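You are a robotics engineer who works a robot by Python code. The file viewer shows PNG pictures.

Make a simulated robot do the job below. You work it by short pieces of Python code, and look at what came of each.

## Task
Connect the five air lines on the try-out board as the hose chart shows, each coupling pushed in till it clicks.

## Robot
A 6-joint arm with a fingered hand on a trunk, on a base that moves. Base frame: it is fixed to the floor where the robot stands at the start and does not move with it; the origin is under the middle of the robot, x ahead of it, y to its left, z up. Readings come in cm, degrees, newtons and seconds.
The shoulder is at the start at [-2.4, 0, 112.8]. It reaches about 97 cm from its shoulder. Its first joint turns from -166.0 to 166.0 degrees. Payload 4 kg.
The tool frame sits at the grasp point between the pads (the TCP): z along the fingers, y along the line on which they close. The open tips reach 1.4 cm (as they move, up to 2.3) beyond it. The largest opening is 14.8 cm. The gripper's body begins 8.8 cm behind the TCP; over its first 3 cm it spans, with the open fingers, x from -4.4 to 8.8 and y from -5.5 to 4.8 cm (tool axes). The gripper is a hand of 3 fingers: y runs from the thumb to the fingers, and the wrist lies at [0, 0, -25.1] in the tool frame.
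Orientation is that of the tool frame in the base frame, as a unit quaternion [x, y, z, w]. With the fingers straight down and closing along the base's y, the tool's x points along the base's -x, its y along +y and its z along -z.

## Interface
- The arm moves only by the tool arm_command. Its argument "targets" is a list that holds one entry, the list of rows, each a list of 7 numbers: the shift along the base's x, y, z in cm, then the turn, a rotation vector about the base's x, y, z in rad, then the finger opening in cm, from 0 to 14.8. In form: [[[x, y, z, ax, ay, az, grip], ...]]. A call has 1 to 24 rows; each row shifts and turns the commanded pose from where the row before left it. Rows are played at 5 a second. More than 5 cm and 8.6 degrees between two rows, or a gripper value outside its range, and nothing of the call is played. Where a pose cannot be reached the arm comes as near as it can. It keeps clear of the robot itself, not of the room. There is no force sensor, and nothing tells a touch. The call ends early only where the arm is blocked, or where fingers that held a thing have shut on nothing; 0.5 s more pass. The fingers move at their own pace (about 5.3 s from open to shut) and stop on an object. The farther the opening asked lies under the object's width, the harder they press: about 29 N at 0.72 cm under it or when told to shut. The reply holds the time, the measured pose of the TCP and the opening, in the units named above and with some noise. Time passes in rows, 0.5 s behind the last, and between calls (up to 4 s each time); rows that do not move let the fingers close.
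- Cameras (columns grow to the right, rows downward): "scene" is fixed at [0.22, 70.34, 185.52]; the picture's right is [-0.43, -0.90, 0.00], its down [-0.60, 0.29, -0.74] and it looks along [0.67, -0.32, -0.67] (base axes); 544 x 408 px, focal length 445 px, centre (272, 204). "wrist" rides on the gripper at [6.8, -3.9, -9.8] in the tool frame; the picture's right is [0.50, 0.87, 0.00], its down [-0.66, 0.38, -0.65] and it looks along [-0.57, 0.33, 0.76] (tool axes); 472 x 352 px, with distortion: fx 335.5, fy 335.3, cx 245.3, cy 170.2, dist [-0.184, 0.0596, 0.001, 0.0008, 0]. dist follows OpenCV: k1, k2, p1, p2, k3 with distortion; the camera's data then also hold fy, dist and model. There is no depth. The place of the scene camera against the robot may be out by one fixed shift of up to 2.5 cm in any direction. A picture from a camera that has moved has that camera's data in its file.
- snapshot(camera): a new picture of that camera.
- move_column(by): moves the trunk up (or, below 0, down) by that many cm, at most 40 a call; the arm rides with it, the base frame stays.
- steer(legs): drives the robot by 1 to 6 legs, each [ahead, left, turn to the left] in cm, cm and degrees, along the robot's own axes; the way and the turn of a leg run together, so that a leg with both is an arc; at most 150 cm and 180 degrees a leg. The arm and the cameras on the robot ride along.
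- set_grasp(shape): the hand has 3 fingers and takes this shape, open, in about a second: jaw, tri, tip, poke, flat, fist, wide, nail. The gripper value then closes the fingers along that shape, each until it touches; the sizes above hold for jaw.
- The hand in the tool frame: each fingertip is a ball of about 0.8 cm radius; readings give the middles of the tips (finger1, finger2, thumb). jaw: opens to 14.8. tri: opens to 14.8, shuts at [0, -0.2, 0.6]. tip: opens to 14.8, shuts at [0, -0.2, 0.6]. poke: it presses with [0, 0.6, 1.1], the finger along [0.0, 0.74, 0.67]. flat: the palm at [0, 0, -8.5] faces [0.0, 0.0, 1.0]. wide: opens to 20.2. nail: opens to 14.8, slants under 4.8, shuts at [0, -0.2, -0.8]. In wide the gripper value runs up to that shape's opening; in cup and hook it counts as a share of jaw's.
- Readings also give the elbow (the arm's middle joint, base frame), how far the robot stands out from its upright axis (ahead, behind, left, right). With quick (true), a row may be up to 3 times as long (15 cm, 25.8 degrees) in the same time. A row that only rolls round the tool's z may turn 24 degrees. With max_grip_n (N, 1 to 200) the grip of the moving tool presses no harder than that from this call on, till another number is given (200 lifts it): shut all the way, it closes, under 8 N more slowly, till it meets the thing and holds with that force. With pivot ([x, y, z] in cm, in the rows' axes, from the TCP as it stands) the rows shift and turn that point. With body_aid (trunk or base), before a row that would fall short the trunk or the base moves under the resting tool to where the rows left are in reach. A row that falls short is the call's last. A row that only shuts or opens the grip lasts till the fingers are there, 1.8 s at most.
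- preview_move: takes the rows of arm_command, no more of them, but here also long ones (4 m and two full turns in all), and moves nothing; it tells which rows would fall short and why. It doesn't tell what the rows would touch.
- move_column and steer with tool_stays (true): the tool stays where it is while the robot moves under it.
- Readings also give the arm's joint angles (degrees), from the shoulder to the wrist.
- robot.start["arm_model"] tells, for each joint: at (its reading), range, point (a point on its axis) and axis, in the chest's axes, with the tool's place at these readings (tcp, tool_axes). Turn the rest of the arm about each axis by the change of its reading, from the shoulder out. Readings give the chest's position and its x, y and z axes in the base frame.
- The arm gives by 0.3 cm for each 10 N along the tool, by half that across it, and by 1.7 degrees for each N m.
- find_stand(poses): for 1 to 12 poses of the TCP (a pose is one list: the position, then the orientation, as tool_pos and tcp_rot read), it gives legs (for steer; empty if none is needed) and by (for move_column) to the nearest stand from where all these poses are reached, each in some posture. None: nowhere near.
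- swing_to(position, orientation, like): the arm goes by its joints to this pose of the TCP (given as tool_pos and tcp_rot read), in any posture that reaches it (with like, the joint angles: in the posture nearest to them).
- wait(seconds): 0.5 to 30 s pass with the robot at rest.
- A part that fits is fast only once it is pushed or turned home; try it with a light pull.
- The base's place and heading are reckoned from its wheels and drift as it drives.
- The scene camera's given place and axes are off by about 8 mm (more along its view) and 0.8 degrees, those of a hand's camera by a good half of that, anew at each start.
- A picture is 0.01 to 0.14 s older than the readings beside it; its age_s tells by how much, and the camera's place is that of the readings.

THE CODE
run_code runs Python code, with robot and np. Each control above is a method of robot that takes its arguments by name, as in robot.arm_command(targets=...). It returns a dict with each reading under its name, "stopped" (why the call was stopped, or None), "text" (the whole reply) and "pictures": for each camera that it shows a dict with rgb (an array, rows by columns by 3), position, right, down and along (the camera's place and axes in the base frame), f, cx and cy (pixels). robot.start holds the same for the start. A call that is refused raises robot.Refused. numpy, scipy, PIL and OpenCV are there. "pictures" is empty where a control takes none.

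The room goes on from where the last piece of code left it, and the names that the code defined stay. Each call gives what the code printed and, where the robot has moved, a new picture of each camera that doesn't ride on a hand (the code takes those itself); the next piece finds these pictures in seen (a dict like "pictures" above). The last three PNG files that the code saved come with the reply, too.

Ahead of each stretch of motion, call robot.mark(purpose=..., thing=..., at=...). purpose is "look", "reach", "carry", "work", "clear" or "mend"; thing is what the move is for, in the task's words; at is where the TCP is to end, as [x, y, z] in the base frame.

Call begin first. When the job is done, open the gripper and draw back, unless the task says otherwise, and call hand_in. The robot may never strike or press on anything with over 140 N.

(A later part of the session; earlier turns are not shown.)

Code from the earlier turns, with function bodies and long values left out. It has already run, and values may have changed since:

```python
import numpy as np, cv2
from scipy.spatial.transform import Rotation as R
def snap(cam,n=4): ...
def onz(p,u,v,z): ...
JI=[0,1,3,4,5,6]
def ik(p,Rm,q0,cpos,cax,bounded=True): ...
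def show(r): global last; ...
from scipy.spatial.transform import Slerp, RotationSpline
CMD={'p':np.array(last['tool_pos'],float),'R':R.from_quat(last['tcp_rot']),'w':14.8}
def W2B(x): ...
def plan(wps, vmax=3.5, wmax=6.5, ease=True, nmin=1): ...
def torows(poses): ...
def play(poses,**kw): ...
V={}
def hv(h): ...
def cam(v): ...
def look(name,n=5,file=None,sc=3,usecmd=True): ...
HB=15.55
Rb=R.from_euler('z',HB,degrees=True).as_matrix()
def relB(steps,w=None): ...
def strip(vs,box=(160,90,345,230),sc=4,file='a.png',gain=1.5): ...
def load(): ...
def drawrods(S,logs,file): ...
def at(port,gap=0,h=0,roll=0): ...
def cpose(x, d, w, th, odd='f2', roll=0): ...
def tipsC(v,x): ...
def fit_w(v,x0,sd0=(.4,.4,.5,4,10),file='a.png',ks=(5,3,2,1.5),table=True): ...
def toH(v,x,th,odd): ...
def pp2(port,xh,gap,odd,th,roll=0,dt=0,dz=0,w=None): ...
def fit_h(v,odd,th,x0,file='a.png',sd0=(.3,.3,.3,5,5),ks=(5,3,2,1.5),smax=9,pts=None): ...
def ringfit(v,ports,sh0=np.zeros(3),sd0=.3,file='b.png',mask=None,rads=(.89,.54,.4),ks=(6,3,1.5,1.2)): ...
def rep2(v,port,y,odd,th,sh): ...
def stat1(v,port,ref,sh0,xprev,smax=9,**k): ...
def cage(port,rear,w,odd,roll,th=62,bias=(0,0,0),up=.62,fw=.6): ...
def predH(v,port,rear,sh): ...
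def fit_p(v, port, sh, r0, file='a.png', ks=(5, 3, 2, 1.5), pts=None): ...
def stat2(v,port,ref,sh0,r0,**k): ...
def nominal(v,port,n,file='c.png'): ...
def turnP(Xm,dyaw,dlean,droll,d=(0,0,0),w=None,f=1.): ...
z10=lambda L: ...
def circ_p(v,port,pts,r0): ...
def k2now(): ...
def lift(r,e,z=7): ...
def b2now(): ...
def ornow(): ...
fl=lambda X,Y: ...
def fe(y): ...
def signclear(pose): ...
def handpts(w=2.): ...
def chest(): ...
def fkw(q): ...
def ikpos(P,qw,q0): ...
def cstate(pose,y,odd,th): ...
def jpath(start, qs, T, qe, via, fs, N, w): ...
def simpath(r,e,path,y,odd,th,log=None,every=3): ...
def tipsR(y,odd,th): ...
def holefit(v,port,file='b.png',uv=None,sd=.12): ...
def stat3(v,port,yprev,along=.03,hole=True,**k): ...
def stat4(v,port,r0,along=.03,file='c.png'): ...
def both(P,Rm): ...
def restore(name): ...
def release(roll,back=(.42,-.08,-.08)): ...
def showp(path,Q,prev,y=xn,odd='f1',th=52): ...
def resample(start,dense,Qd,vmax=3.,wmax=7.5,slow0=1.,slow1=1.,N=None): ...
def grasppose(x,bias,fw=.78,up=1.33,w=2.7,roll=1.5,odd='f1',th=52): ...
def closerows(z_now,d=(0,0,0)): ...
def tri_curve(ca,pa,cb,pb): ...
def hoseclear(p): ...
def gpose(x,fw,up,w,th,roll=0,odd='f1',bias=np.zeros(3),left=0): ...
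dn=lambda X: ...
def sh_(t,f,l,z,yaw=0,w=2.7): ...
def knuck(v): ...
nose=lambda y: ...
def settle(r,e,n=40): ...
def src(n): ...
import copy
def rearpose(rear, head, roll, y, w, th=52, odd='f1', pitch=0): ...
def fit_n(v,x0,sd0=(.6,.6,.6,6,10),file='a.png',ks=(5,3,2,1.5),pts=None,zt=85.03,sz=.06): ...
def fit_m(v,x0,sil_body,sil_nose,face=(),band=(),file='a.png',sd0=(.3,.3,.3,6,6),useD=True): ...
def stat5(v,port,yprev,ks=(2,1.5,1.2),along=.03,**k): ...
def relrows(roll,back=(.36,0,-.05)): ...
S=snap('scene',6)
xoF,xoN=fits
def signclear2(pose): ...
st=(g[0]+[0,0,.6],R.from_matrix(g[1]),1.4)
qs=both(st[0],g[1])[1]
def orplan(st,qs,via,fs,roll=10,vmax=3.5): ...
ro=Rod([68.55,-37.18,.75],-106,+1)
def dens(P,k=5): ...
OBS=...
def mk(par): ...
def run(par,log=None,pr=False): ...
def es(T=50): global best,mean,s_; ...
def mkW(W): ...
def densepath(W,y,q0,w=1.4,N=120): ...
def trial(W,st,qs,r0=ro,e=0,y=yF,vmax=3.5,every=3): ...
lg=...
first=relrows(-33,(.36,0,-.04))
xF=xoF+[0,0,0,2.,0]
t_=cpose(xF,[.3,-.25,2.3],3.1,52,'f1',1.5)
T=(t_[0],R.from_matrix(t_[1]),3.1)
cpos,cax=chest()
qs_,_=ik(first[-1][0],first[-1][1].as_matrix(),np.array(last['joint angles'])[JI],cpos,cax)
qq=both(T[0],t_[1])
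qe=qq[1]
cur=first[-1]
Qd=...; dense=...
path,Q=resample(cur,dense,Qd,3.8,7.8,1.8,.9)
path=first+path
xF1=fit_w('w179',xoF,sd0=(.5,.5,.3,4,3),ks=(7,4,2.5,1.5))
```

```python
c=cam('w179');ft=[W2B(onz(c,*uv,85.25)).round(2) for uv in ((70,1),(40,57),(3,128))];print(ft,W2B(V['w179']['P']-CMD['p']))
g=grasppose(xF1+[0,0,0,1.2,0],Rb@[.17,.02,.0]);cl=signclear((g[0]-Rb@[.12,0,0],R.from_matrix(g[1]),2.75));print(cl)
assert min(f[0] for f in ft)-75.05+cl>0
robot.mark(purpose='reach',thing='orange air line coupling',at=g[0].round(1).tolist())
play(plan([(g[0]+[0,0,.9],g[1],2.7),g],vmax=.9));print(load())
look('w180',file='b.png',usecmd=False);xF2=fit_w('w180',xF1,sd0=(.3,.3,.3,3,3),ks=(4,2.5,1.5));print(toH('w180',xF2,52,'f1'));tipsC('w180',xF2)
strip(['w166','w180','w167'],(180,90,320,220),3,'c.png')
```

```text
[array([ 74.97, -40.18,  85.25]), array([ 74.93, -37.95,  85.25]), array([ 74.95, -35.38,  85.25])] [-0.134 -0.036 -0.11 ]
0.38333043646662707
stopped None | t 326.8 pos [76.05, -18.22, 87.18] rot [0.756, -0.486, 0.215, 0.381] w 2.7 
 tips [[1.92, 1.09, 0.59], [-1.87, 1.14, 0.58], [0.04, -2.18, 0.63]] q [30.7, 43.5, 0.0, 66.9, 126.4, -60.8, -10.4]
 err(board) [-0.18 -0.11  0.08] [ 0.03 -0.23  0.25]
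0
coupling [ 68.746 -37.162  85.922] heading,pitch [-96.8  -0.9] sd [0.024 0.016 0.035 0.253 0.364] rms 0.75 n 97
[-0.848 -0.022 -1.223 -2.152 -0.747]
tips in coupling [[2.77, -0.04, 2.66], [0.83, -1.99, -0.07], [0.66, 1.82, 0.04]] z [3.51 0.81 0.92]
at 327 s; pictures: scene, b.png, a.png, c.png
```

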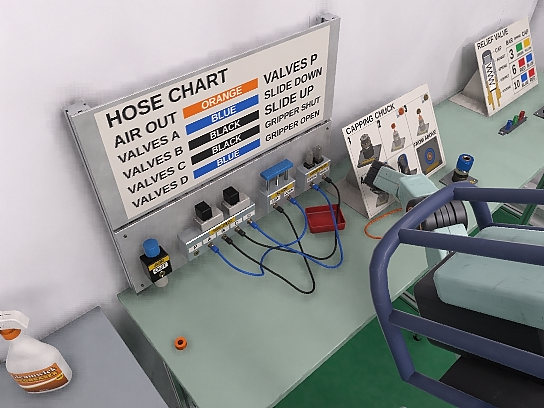

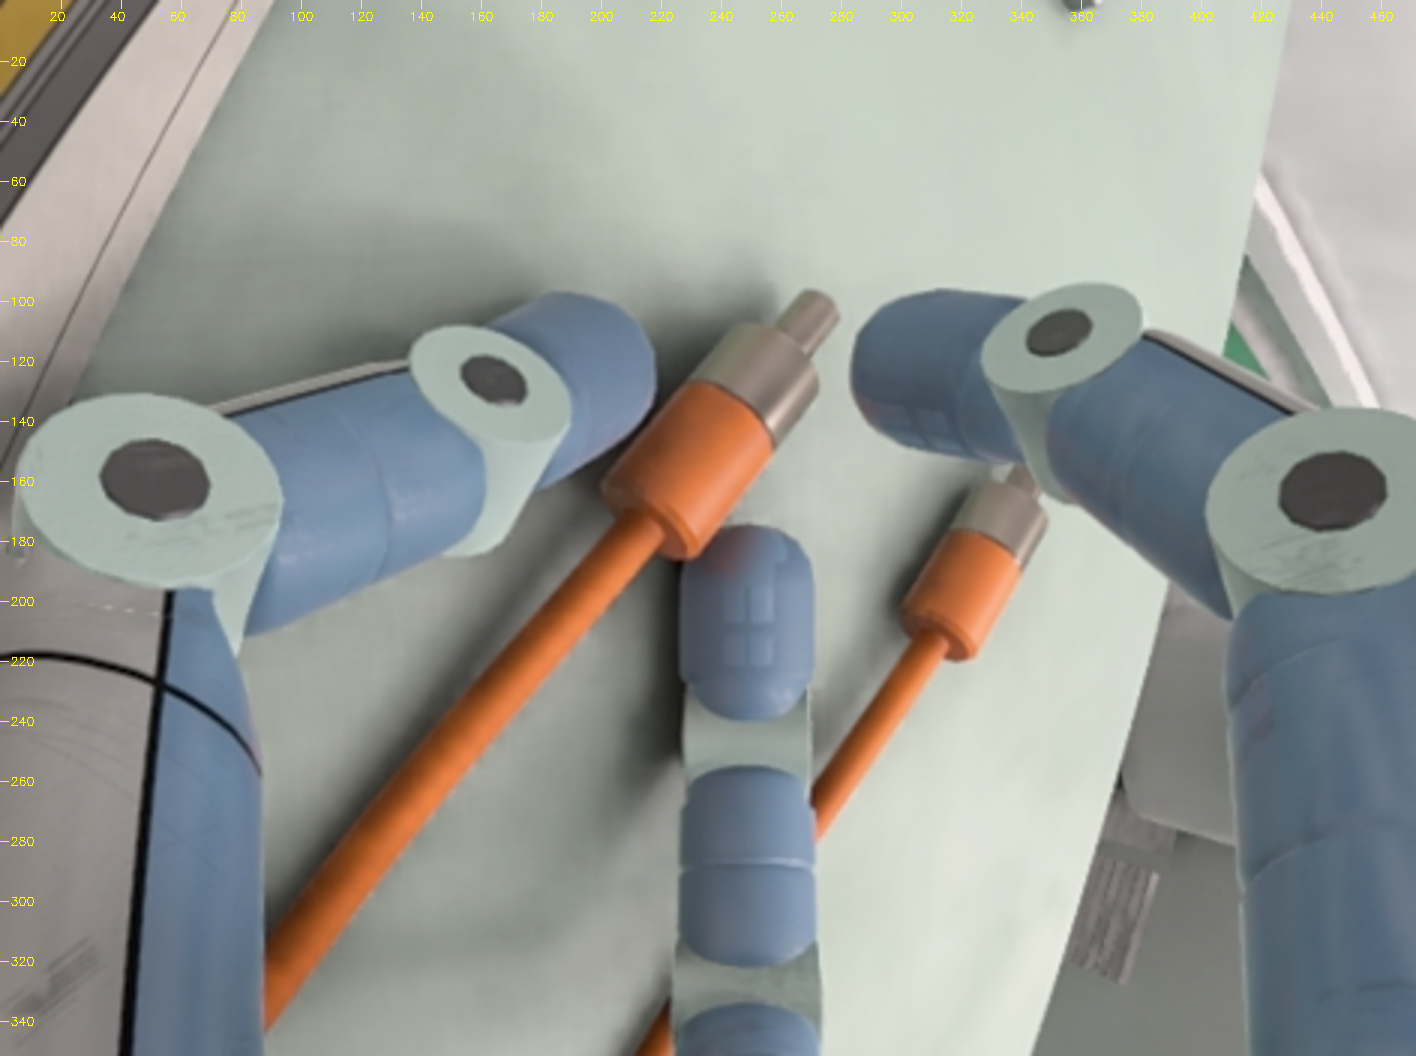

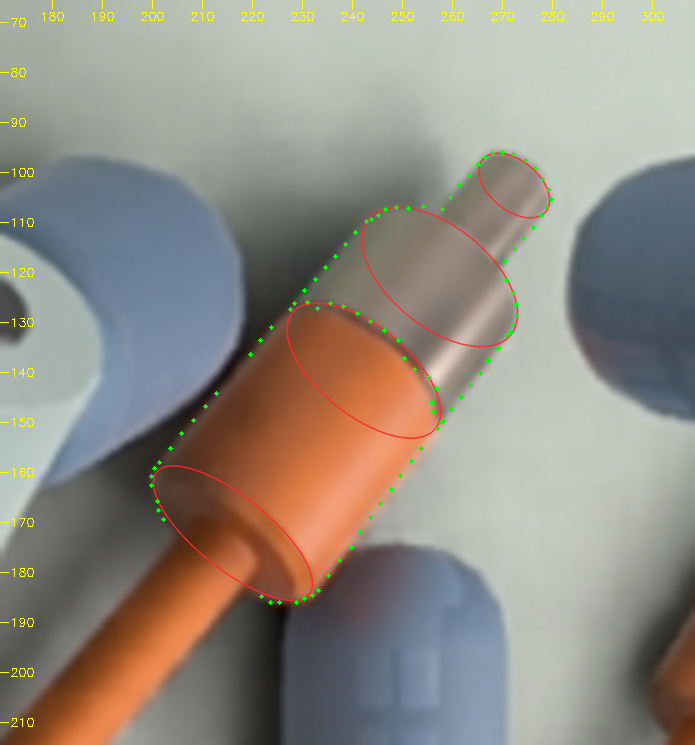

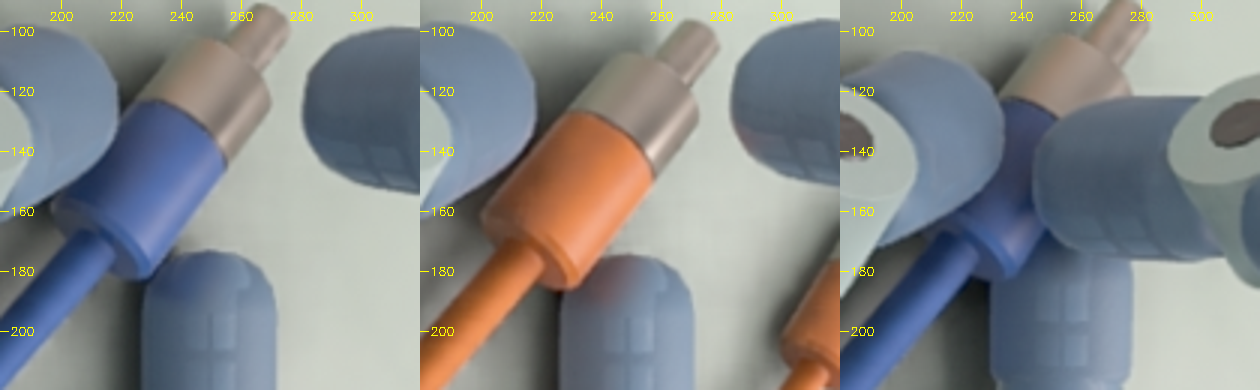

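```python
rows=closerows(87.09,hv(xF2[3]+90)*-.04)
Rn=R.from_euler('z',-1.0,degrees=True)*CMD['R'];rows=[(p[0],Rn,p[2]) for p in rows]
play(rows,max_grip_n=10);print(load())
look('w181',file='b.png',usecmd=False);TH=52
yF=fit_h('w181','f1',52,np.array([-.8,.05,-.95,0,0]),ks=(4,2.5,1.5));tipsR(yF,'f1',52)
strip(['w180','w181','w167'],(180,90,320,220),3,'c.png')
```

```text
stopped None | t 328.8 pos [76.08, -18.14, 86.84] rot [0.753, -0.491, 0.208, 0.384] w 1.65 
 tips [[0.65, 0.37, 0.2], [-1.04, 0.83, 0.58], [-0.02, -1.49, 0.48]] q [30.6, 44.4, 0.0, 65.6, 127.1, -62.1, -10.8]
 err(board) [-0.09 -0.06  0.06] [0.28 0.19 0.27]
1
in hand [-0.623  0.035 -0.967  2.482 -0.211] sd [0.025 0.03  0.045 0.309 0.413] rms 0.41 n 50 
 tips [[1.27, -0.27, 1.4], [0.74, -1.43, 0.23], [0.69, 1.07, 0.06]] nose [ 3.613  0.219 -0.983]
read tips in coupling [[1.23, -0.08, 1.44], [0.72, -1.31, 0.23], [0.58, 1.22, 0.07]] D [1.44 1.33 1.22]
at 329 s; pictures: scene, b.png, a.png, c.png
```

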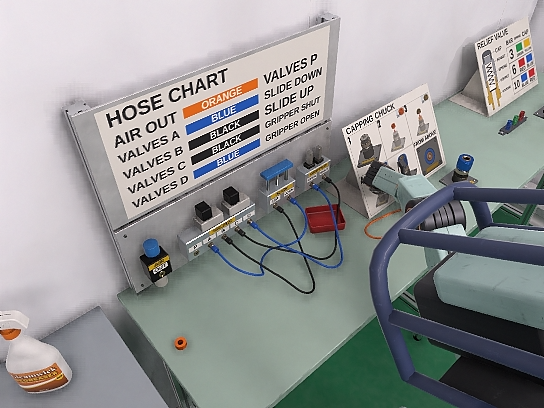

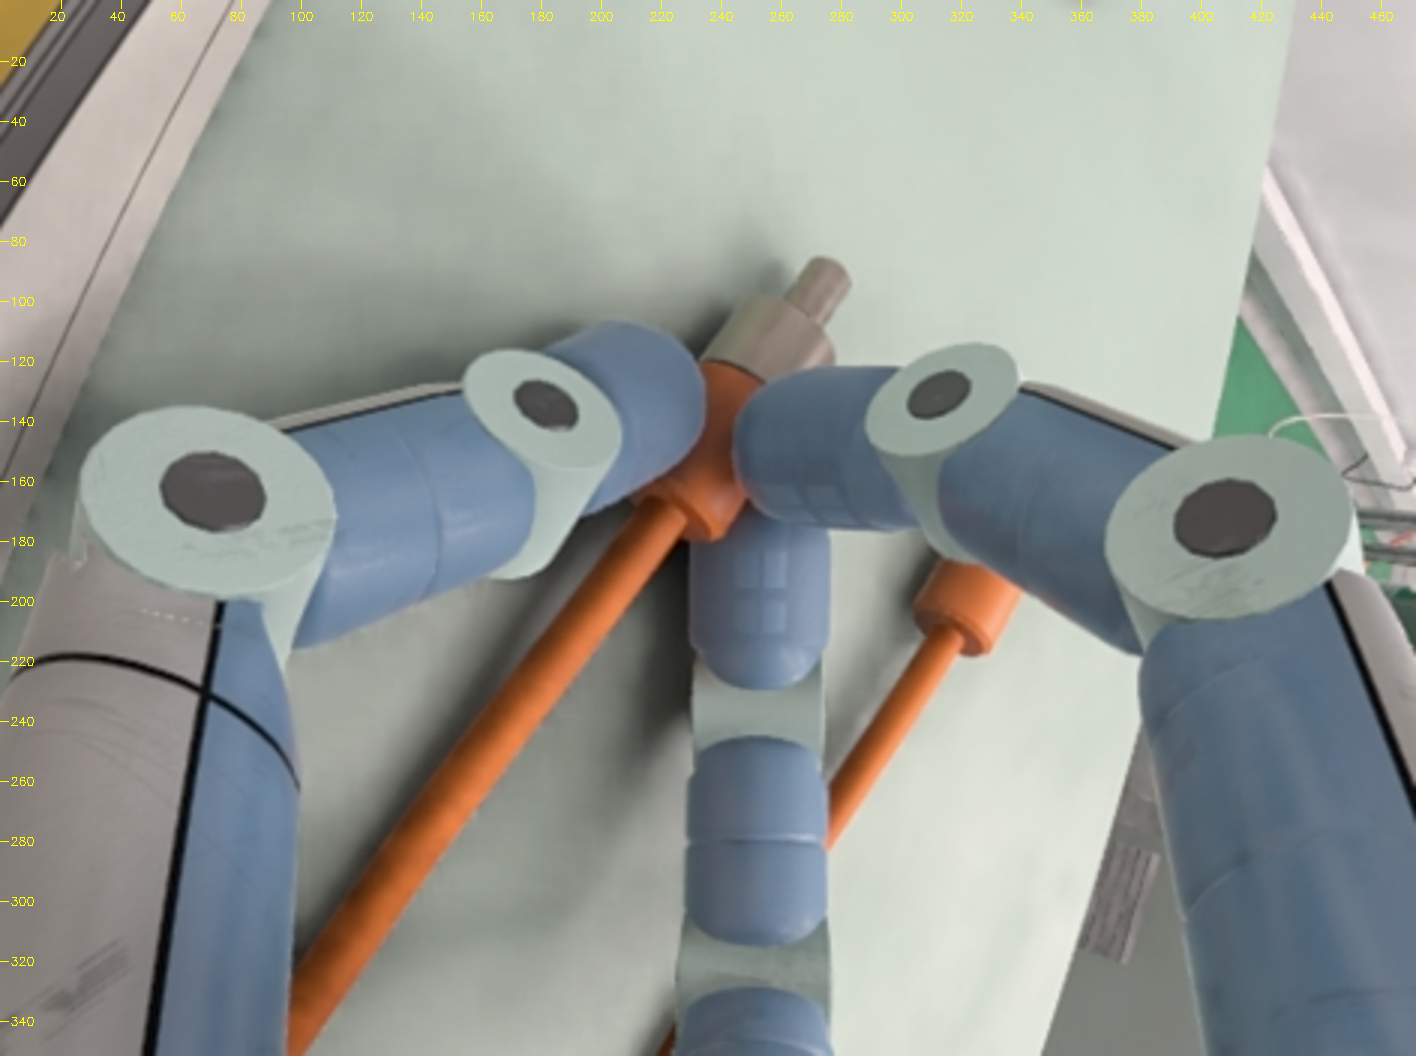

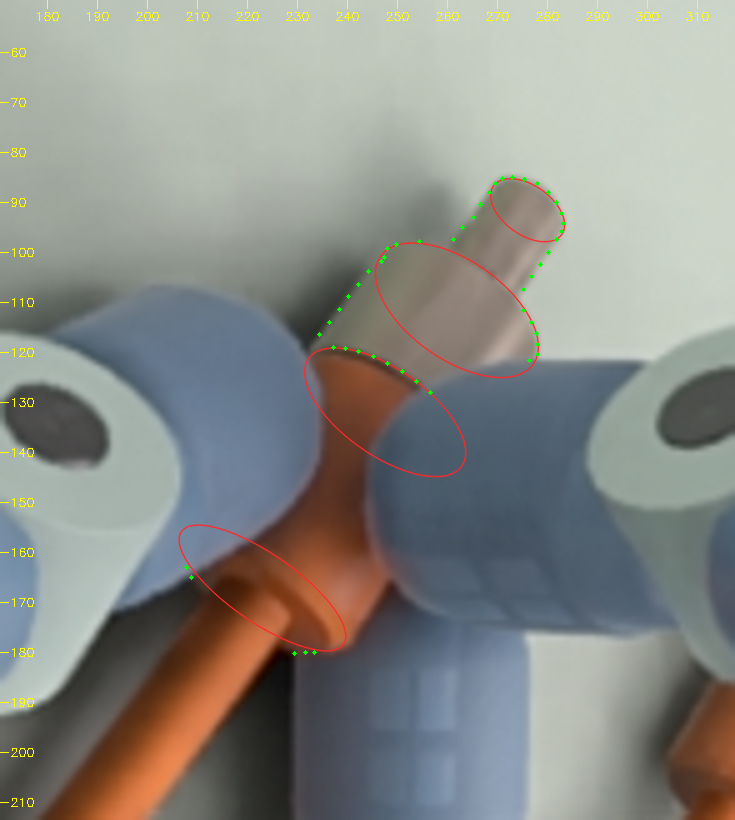

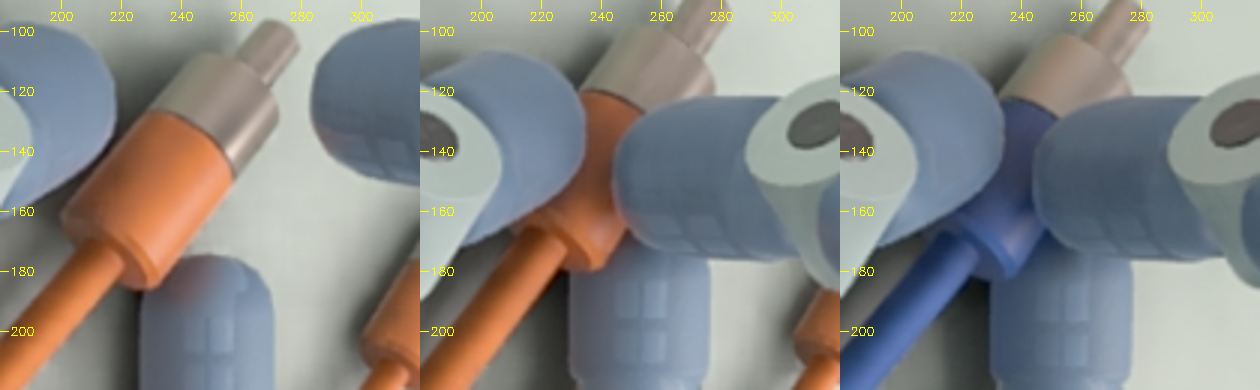

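```python
yF=np.array([-.62,.04,-1.08,2.,0.]);cpos,cax=chest()
first=relB([(0,0,-.18),(-.05,0,.35),(-.1,0,.55)]);st=first[-1];c0,a0=cstate(st,yF,'f1',52);qs=np.array(last['joint angles'])[JI];print(c0,a0)
Wo=[(c0[0],c0[1],c0[2]-85.03,a0[0],a0[2],a0[1]),(67.9,-36.7,4.5,-100,1,1),(67.2,-32,8,-77,1,3),(67.2,-19,9.5,-61,4,4),(69.5,0,10,-44,10,4),(70.5,20,10,-25,16,4),(70.6,38,10,-18,20,4),(73.6,47,10,-15,20,4),(81,46,9.7,-5,18,1),(86.3,43.83,9.18,0,15,0)]
path,Q,r,lg=trial(Wo,st,qs,y=yF);PO=first+path;print(len(PO));roF=r;lgF=lg
t=robot.preview_move(targets=[torows(PO[:24])])['text'];print(t[:200]);assert t.startswith('every row')
robot.mark(purpose='carry',thing='orange air line coupling to AIR OUT',at=PO[-1][0].round(1).tolist())
play(PO[:15]);print(load())
look('w182',file='c.png',usecmd=False);y1=fit_h('w182','f1',52,yF,ks=(4,2.5,1.5));tipsR(y1,'f1',52)
S=snap('scene',5);drawrods(S,[lg[3]],'b.png')
```

```text
[ 68.666 -37.262  86.421] [-109.441    0.052    1.499]
2 [ 68. -36.   6.] [-92.   2.   1.] q [ 32.  30.  86. 116. -46. -12.] M [-0.1 -1.8 -2.3] obs 1.8 nmin 61.0 far [ 62. -35.] -107 sign 5.1
5 [ 67. -29.   9.] [-72.   3.   1.] q [ 30.  16. 107.  95. -30.  -1.] M [-0.  -2.4 -3.1] obs 2.6 nmin 63.0 far [ 63. -31.] -92 sign 8.2
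8 [ 67. -19.  10.] [-61.   4.   4.] q [ 22.   5. 121.  80. -28.  13.] M [ 0.1 -2.5 -2.9] obs 5.1 nmin 55.0 far [ 62. -23.] -74 sign 9.4
11 [68. -8. 10.] [-51.   4.   7.] q [ 11.  -1. 129.  75. -30.  21.] M [ 0.1 -2.5 -1.3] obs 7.6 nmin 48.0 far [ 61. -19.] -64 sign 12.6
14 [70.  2. 10.] [-42.   4.  11.] q [ -2.  -4. 132.  73. -33.  26.] M [ 0.1 -2.4  3.4] obs 6.1 nmin 46.0 far [ 61. -17.] -63 sign 20.2
17 [70. 13. 10.] [-31.   4.  14.] q [-15.  -4. 134.  70. -34.  31.] M [ 0.  -2.2  5.9] obs 5.5 nmin 47.0 far [ 61. -15.] -67 sign 29.8
20 [71. 23. 10.] [-23.   4.  17.] q [-28.  -1. 132.  72. -38.  32.] M [-0.1 -1.6  5.9] obs 5.8 nmin 47.0 far [61. -7.] -68 sign 39.8
23 [71. 33. 10.] [-20.   4.  20.] q [-40.   5. 125.  78. -44.  32.] M [-0.2 -1.3  5.8] obs 5.4 nmin 47.0 far [62.  3.] -67 sign 49.7
26 [72. 44. 10.] [-17.   4.  20.] q [-48.  15. 112.  85. -48.  26.] M [-0.2 -1.1  5.6] obs 4.8 nmin 48.0 far [62. 13.] -68 sign 59.2
29 [80. 46. 10.] [-6.  1. 18.] q [-40.  21.  98.  89. -31.   8.] M [-0.3 -1.8  5.2] obs 4.1 nmin 54.0 far [63. 18.] -76 sign 59.1
32 [86. 44.  9.] [-1.  0. 15.] q [-33.  24.  90.  98. -22. -11.] M [-0.3 -2.2  3. ] obs 4.2 nmin 59.0 far [63. 18.] -90 sign 55.3
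33 [86. 44.  9.] [ 0.  0. 15.] q [-32.  25.  89. 100. -21. -13.] M [-0.3 -2.3  1.3] obs 4.5 nmin 60.0 far [63. 18.] -91 sign 54.8
37
every row is in reach
fingertips at the last pose, as now bent (base frame): [[62.6, 40.2, 96.5], [62.1, 39.5, 95.0], [62.3, 42.0, 95.6]]
stopped None | t 332.3 pos [68.26, 9.7, 96.1] rot [0.879, -0.086, 0.42, 0.211] w 1.61 
 tips [[0.54, 0.22, 0.15], [-1.24, 0.63, 0.54], [-0.02, -1.49, 0.48]] q [10.8, -1.2, 0.0, 129.3, 74.8, -29.7, 21.1]
 err(board) [-0.2  -0.08  0.08] [ 0.03  0.05 -0.1 ]
0
in hand [-0.531 -0.03  -1.243 -0.994 -0.483] sd [0.067 0.063 0.107 0.38  0.668] rms 0.48 n 47 
 tips [[0.88, -0.06, 1.62], [0.46, -1.4, 0.41], [0.4, 1.11, 0.38]] nose [ 3.709 -0.103 -1.278]
read tips in coupling [[0.99, 0.13, 1.61], [0.51, -1.13, 0.32], [0.41, 1.32, 0.35]] D [1.62 1.17 1.36]
at 332 s; pictures: scene, c.png, a.png, b.png
```

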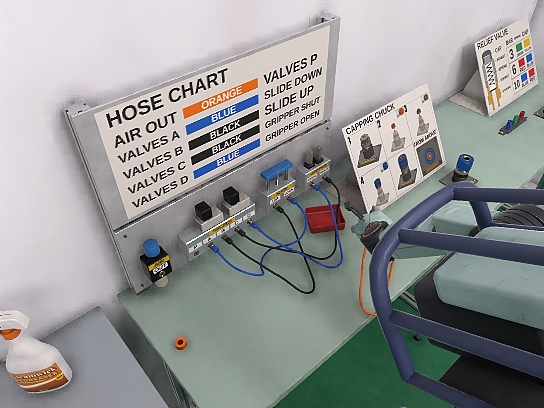

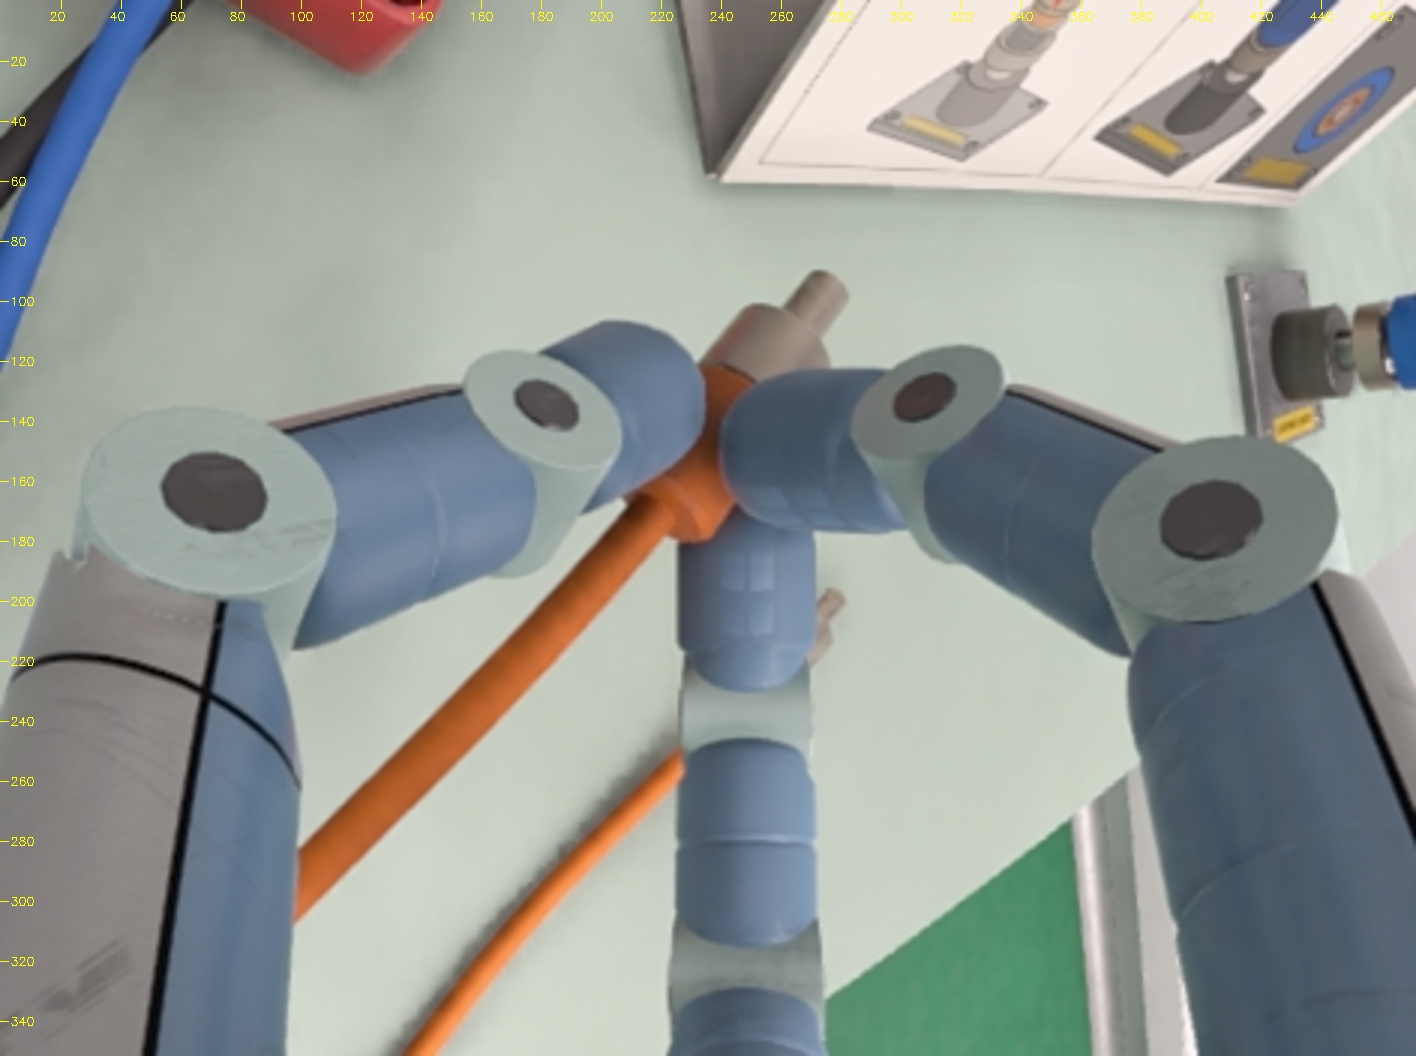

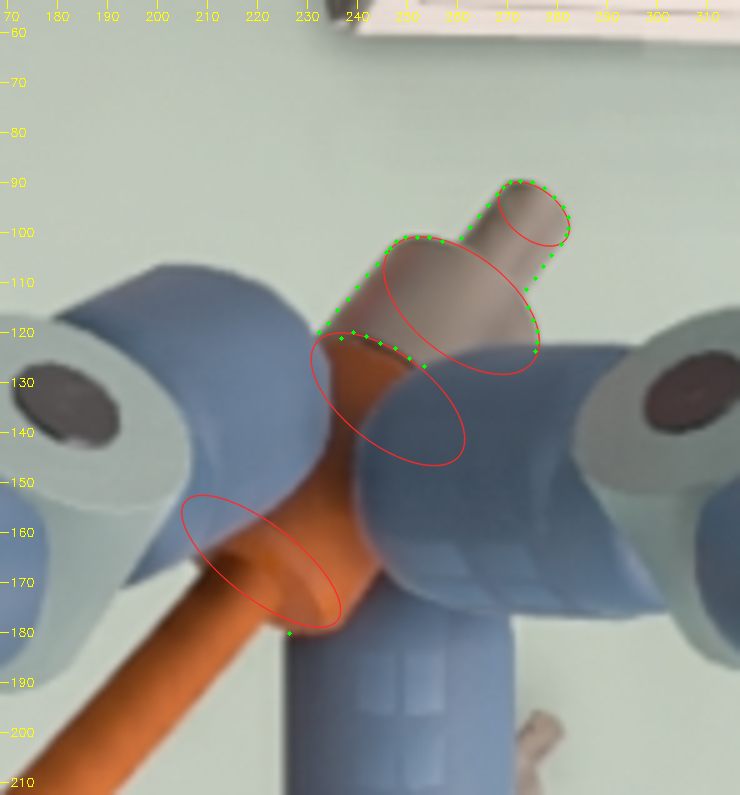

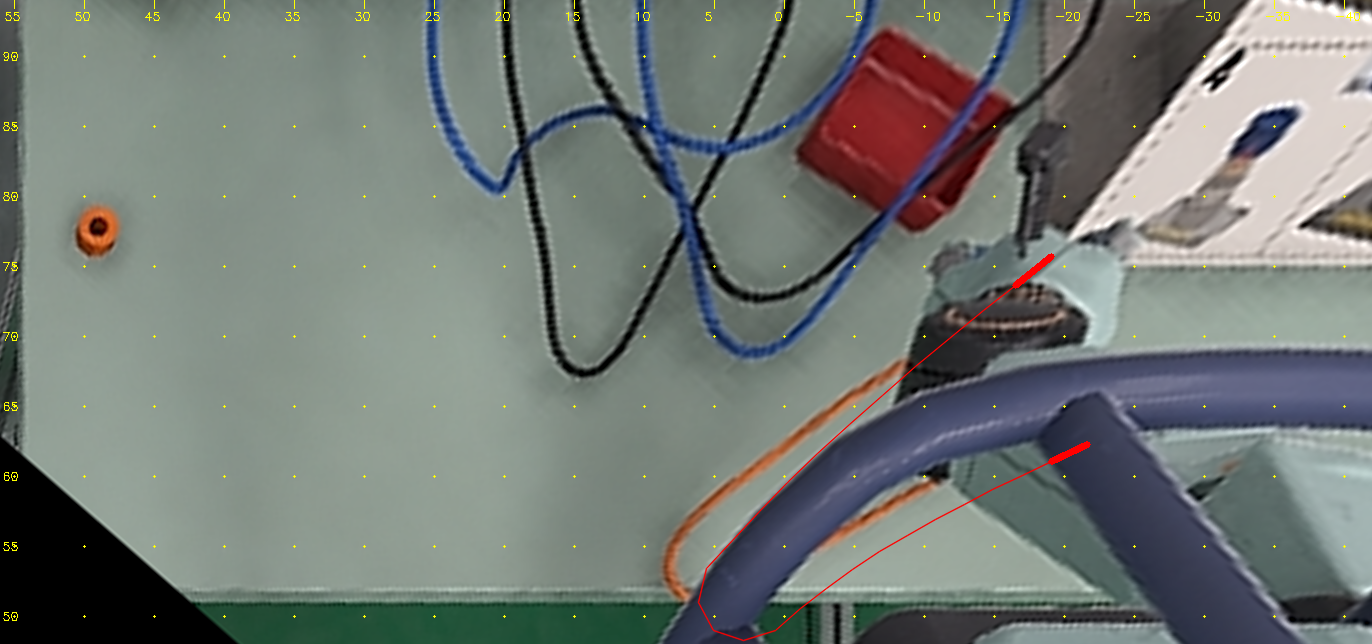

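```python
r15=copy.deepcopy(ro);simpath(r15,0,path[:12],yF,'f1',52,None,99)
print('real N',W2B(onz(cam('w182'),277,200,85.78)),W2B(onz(cam('w182'),226,254,85.5)))
for n_,z_,hd,roll,pt in ((70,10,-22,18,4),(70,10,0,18,4),(69,10,15,18,8),(67,10,30,18,8),(66,10,45,15,8),(66,15,-10,35,15),(65,15,10,35,20),(62,20,-20,45,25),(62,20,-50,50,20),(68,10,0,35,10),(70,7,0,10,4)):
    r=copy.deepcopy(r15);P0,Q0=r.end(0);c1,a1=cstate(path[11],yF,'f1',52);R1=R.from_euler('ZYX',a1*[1,-1,1],degrees=True);R2=R.from_euler('ZYX',[hd,-pt,roll],degrees=True);sl=Slerp([0,1],R.concatenate([R1,R2]));mx=np.zeros(3)
    for t in np.arange(-7,44,1.2):
        f=min(1,(t+8)/30);r.cl[0]=(np.array([P0[0]+(n_-P0[0])*f,t,P0[2]+(z_-P0[2])*f]),sl(f)*R1.inv()*Q0);r.step();M=sl(f).inv().apply(r.F[0][1]);mx=np.where(abs(M)>abs(mx),M,mx)
    X=r.pts()[0];p=rearpose((n_,22,z_+85),hd,roll,yF,1.4,pitch=pt)
    print((n_,z_,hd,roll,pt),'M',M.round(1),'max',mx.round(1),'nmin',X[:,0].min().round(1),'N',r.end(1)[0].round(1),round(r.head(1)),both(p[0],p[1])[1])
```

```text
11 [68. -8. 10.] [-51.   4.   7.] F [ 0.39 -0.   -0.46] M [ 0.1 -2.5  0.7] | far [ 61. -19.   1.] -64
real N [ 63.495 -19.989  85.78 ] [ 60.929 -14.325  85.5  ]
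(70, 10, -22, 18, 4) M [-0.1 -1.2  5.8] max [-0.2 -2.4  6. ] nmin 46.6 N [61.3 13.7  0.7] -66 [-25.  -3. 134.  66. -36.  36.]
(70, 10, 0, 18, 4) M [-0.3 -1.3  4.6] max [-0.3 -2.4  4.8] nmin 47.6 N [62.5 10.1  0.7] -66 [-10.  -6. 138.   0. -20.  79.]
(69, 10, 15, 18, 8) M [-0.3 -1.   3.6] max [-0.4 -2.4  3.7] nmin 47.9 N [63.1  7.6  0.7] -66 [  1.  -5. 139. -46. -33. 108.]
(67, 10, 30, 18, 8) M [-0.4 -1.1  2.7] max [-0.4 -2.4  2.7] nmin 47.3 N [63.   5.7  0.7] -65 [ 10.  -3. 136. -74. -46. 120.]
(66, 10, 45, 15, 8) M [-0.4 -1.4  1.6] max [-0.4 -2.4  1.6] nmin 47.9 N [63.6  3.9  0.7] -66 [ 14.   1. 131. -90. -56. 121.]
(66, 15, -10, 35, 15) M [-0.4 -0.3  4.9] max [-0.4 -2.5  5.5] nmin 44.9 N [60.3 13.5  0.7] -64 [-12. -14. 150.   3. -40.  92.]
(65, 15, 10, 35, 20) M [-0.5  0.   3.7] max [-0.5 -2.5  4.4] nmin 45.2 N [61.2 10.3  0.7] -63 [  8.  -9. 149. -46. -57. 116.]
(62, 20, -20, 45, 25) M [-0.3 -0.2  4.9] max [-0.3 -2.5  5.8] nmin 43.7 N [58.1 16.7  0.8] -65 [-23. -20. 158.  22. -57.  85.]
(62, 20, -50, 50, 20) M [-0.1 -0.3  6.2] max [-0.1 -2.4  6.7] nmin 44.4 N [57.8 20.9  0.8] -67 [-47.  -8. 145.  72. -79.  71.]
(68, 10, 0, 35, 10) M [-0.6  0.7  4.6] max [-0.6 -2.4  5. ] nmin 46.0 N [61.6  9.5  0.7] -65 [ -1.  -4. 146. -27. -43. 111.]
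(70, 7, 0, 10, 4) M [-0.2 -1.1  4.7] max [-0.2 -2.4  4.7] nmin 47.4 N [62.4  8.6  0.7] -66 [-14.  -2. 138.  21. -25.  56.]
at 332 s; pictures: none, as the robot has not moved
```

```python
yF2=np.array([-.56,.02,-1.2,2.,0.]);cpos,cax=chest()
st=(CMD['p'],CMD['R'],1.4);c0,a0=cstate(st,yF2,'f1',52);qs=np.array(last['joint angles'])[JI]
Wo=[(c0[0],c0[1],c0[2]-85.03,a0[0],a0[2],a0[1]),(70,1,9.8,-41,15,6),(71.5,12,9.5,-28,23,7),(71.5,25,9.5,-19,26,7),(70.5,38,9.5,-15,27,7),(73.3,47,9.5,-12,26,6),(81,46,9.5,-4,23,2),(86.3,43.83,9.18,0,20,0)]
path2,Q,r,lg=trial(Wo,st,qs,r0=r15,y=yF2,every=2);print(len(path2))
t=robot.preview_move(targets=[torows(path2[:24])])['text'];print(t[:300])
print(min(np.linalg.norm(((p[0]+p[1].apply(handpts(1.8)))@Rb-[0,0,85.03])[:,None]-OBS[None],axis=2).min() for p in path2))
```

```text
1 [69. -5. 10.] [-47.   5.  11.] q [  7.  -2. 132.  67. -30.  30.] M [-0.3 -2.4  1.5] obs 7.0 nmin 47.0 far [ 61. -18.] -64 sign 14.9
3 [70.  2. 10.] [-39.   6.  16.] q [  0.  -4. 136.  55. -31.  44.] M [-0.5 -1.8  3.3] obs 6.1 nmin 46.0 far [ 61. -18.] -64 sign 20.3
5 [71.  9. 10.] [-31.   7.  22.] q [ -5.  -4. 138.  41. -32.  59.] M [-0.8 -1.2  5.4] obs 5.3 nmin 47.0 far [ 61. -17.] -66 sign 26.3
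7 [72. 16. 10.] [-24.   7.  24.] q [-13.  -3. 138.  40. -34.  62.] M [-0.9 -0.2  5.9] obs 4.9 nmin 48.0 far [ 61. -14.] -70 sign 33.0
9 [72. 23. 10.] [-20.   7.  26.] q [-23.  -1. 136.  45. -37.  59.] M [-0.9  0.2  5.9] obs 5.8 nmin 48.0 far [62. -8.] -70 sign 39.5
11 [71. 30. 10.] [-17.   7.  27.] q [-32.   3. 133.  54. -40.  54.] M [-0.9  0.3  5.7] obs 6.5 nmin 48.0 far [62. -1.] -68 sign 46.0
13 [71. 37. 10.] [-15.   7.  27.] q [-41.   7. 127.  62. -44.  49.] M [-0.9  0.4  5.7] obs 3.7 nmin 48.0 far [63.  5.] -66 sign 52.7
15 [71. 44.  9.] [-14.   7.  27.] q [-47.  13. 118.  70. -45.  43.] M [-0.9  0.4  5.7] obs 3.8 nmin 48.0 far [63. 12.] -67 sign 58.8
17 [77. 47.  9.] [-8.  4. 25.] q [-43.  18. 107.  73. -35.  32.] M [-0.9 -0.4  5.2] obs 3.1 nmin 52.0 far [63. 17.] -73 sign 59.7
19 [83. 45.  9.] [-2.  1. 22.] q [-35.  21.  97.  82. -22.  13.] M [-0.8 -1.2  3.6] obs 3.1 nmin 57.0 far [64. 18.] -83 sign 56.3
21 [86. 44.  9.] [-0.  0. 20.] q [-31.  23.  92.  91. -18.  -0.] M [-0.6 -1.5  2.2] obs 3.3 nmin 59.0 far [64. 18.] -88 sign 54.2
22 [86. 44.  9.] [ 0. -0. 20.] q [-31.  24.  91.  94. -17.  -4.] M [-0.6 -1.5  1.6] obs 3.4 nmin 60.0 far [64. 18.] -89 sign 53.7
23
every row is in reach
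fingertips at the last pose, as now bent (base frame): [[72.3, 65.0, 95.7], [72.1, 64.1, 94.1], [71.5, 66.4, 95.0]]
4.623879435969345
at 332 s; pictures: scene
```

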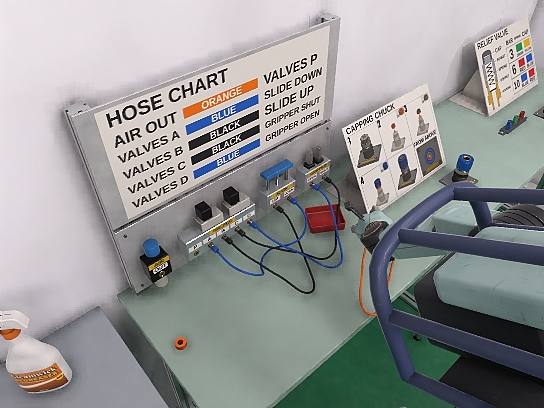

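```python
play(path2[:12]);print(load())
look('w183',file='c.png',usecmd=False);y1=fit_h('w183','f1',52,yF2,ks=(5,3,2,1.5));tipsR(y1,'f1',52)
S=snap('scene',5);drawrods(S,[lg[5]],'b.png')
```

```text
stopped None | t 335.1 pos [60.81, 47.61, 95.71] rot [0.848, 0.107, 0.514, -0.068] w 1.77 
 tips [[0.49, 0.28, 0.15], [-1.07, 0.81, 0.54], [0.03, -1.41, 0.38]] q [-32.3, 2.4, 0.0, 133.0, 53.7, -40.5, 54.5]
 err(board) [-0.03 -0.06  0.06] [-0.01 -0.05 -0.09]
0
in hand [-0.629 -0.05  -1.024  3.641 -2.64 ] sd [0.034 0.037 0.057 0.333 0.46 ] rms 0.29 n 50 
 tips [[0.89, -0.05, 1.56], [0.44, -1.28, 0.42], [0.47, 1.14, 0.34]] nose [ 3.598  0.219 -1.219]
read tips in coupling [[1.03, -0.02, 1.43], [0.64, -1.23, 0.31], [0.58, 1.25, 0.28]] D [1.43 1.27 1.28]
at 335 s; pictures: scene, c.png, a.png, b.png
```

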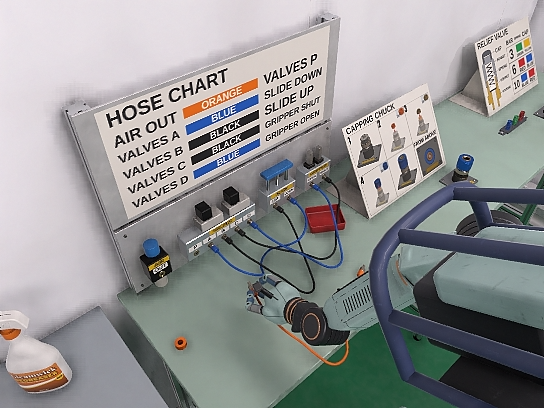

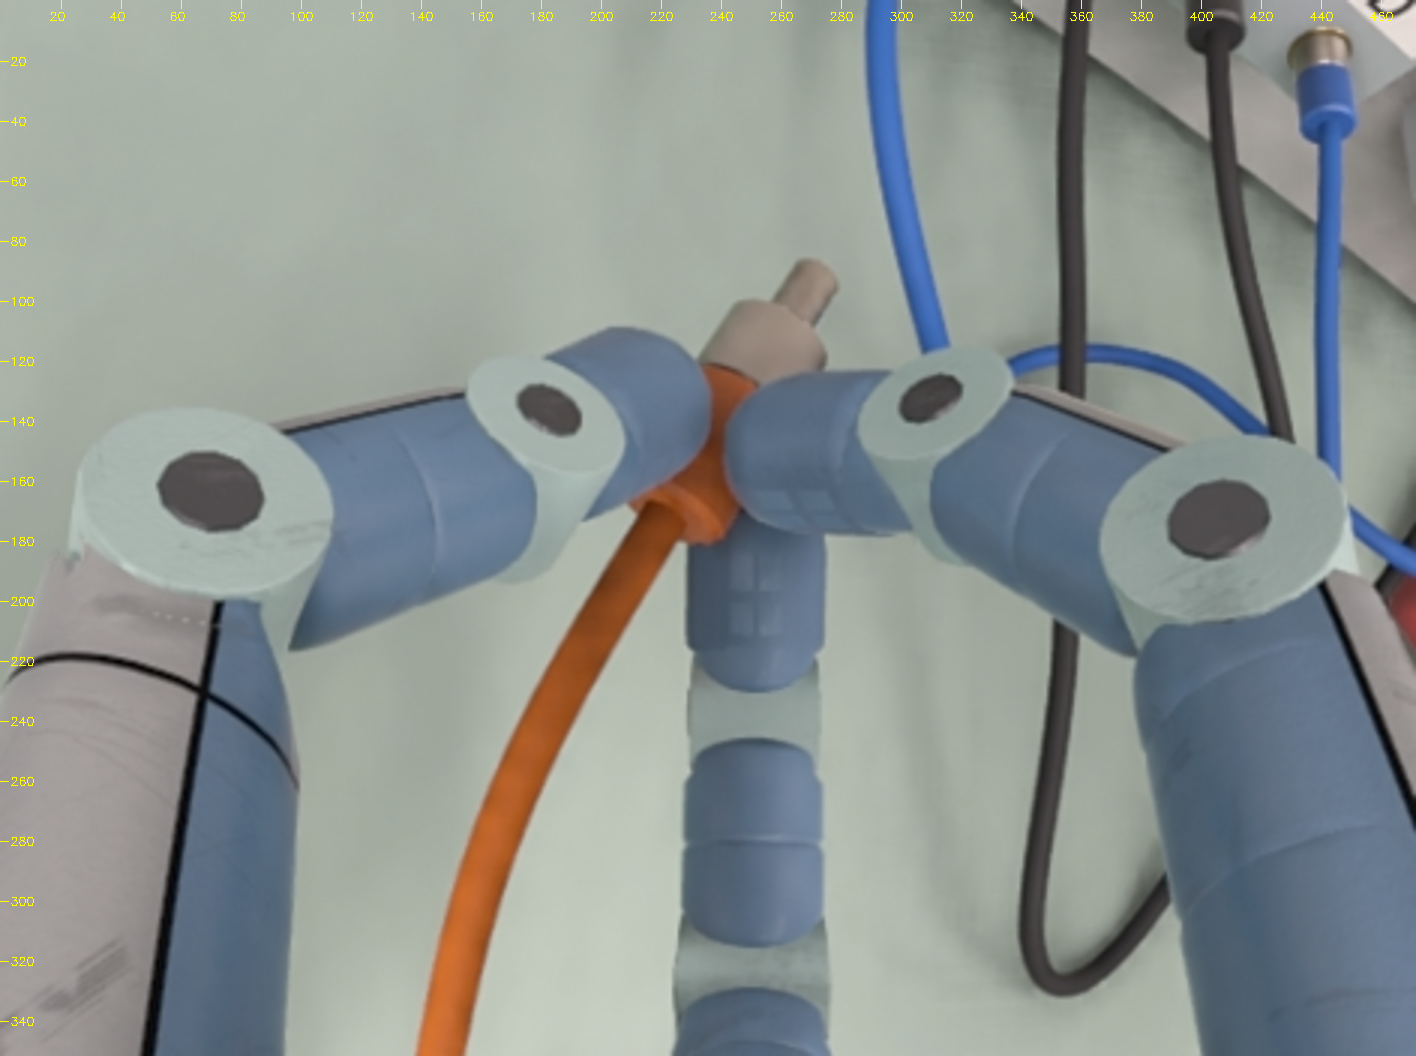

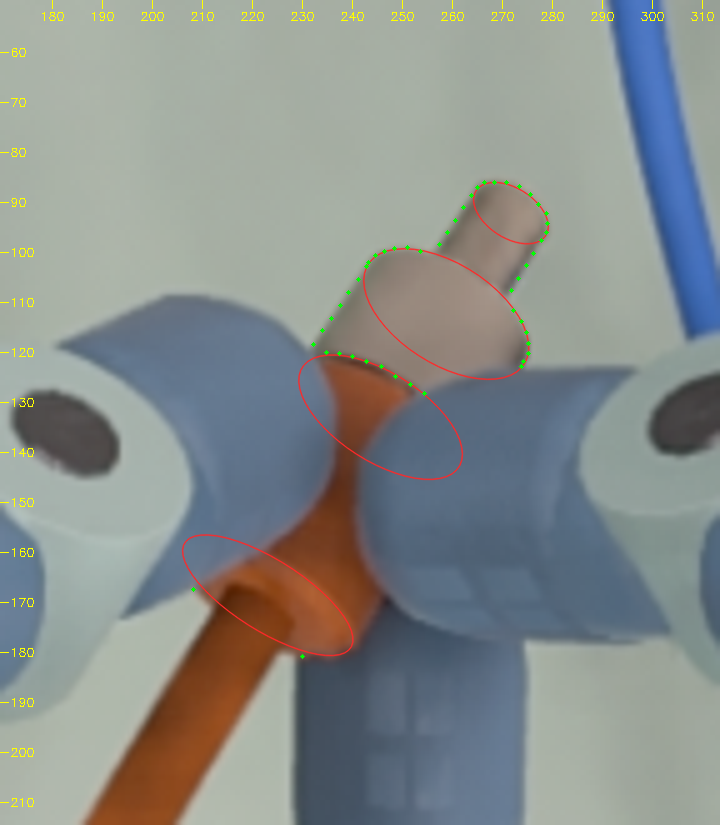

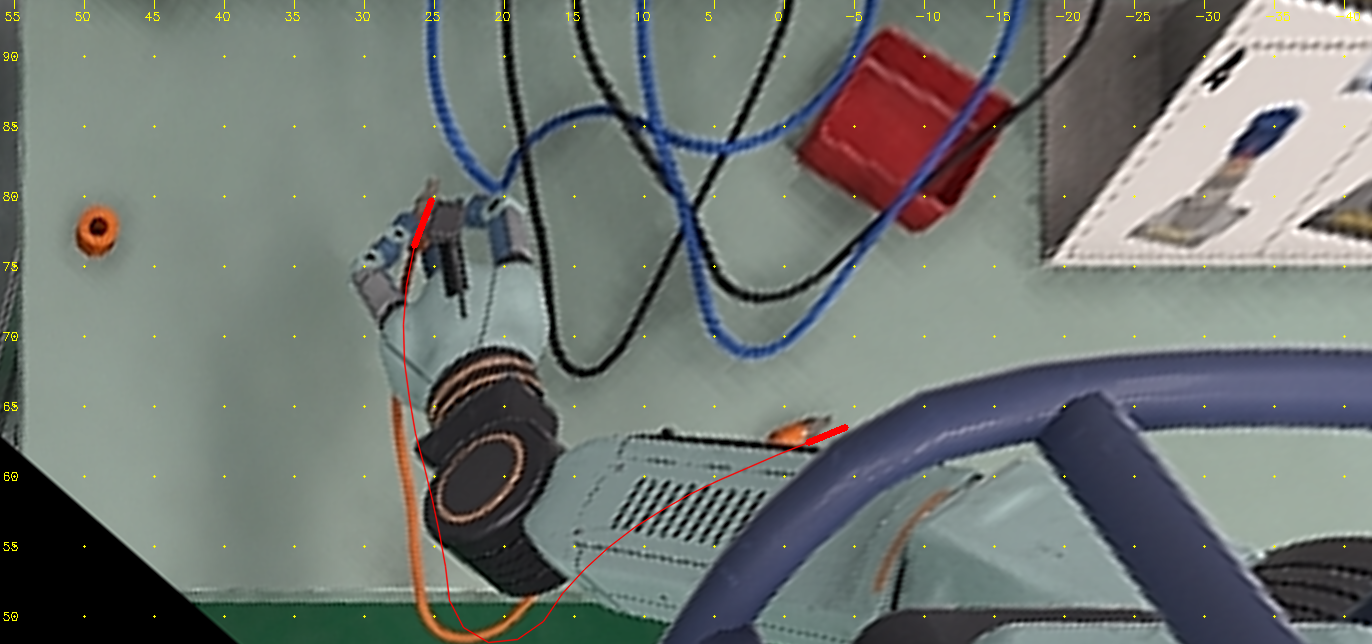

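```python
play(path2[12:]);print(load());roF=r
look('w184',file='c.png',usecmd=False);yF=fit_h('w184','f1',52,y1,ks=(4,2.5,1.5));tipsR(yF,'f1',52)
sh,ry=holefit('w184','OUT');sh=sh+.03*ry;V['w184']['sh']=sh;rep2('w184','OUT',yF,'f1',52,sh);print(W2B(V['w184']['P']-CMD['p']))
```

```text
stopped None | t 338.0 pos [71.93, 65.0, 95.28] rot [0.852, 0.26, 0.445, -0.092] w 1.7 
 tips [[0.49, 0.28, 0.15], [-1.12, 0.65, 0.54], [-0.03, -1.47, 0.43]] q [-30.5, 23.6, 0.0, 91.3, 92.6, -17.1, -2.9]
 err(board) [-0.14 -0.04 -0.04] [-0.21 -0.12  0.07]
-1
in hand [-0.644  0.003 -1.03   2.745 -2.248] sd [0.045 0.045 0.079 0.368 0.628] rms 0.44 n 47 
 tips [[0.78, -0.17, 1.4], [0.43, -1.23, 0.29], [0.47, 1.19, 0.26]] nose [ 3.588  0.206 -1.197]
read tips in coupling [[1.05, -0.05, 1.43], [0.61, -1.16, 0.21], [0.57, 1.23, 0.19]] D [1.43 1.18 1.24]
hole px [291.8  67.6] shift [-0.125 -0.105 -0.084] ray [ 0.661 -0.187 -0.727]
nose [-1.751  0.097  0.123] rear [-5.987 -0.015  0.252] yaw,pitch [ 1.5 -1.7]
[-0.129 -0.051 -0.005]
at 338 s; pictures: scene, c.png, a.png, b.png
```

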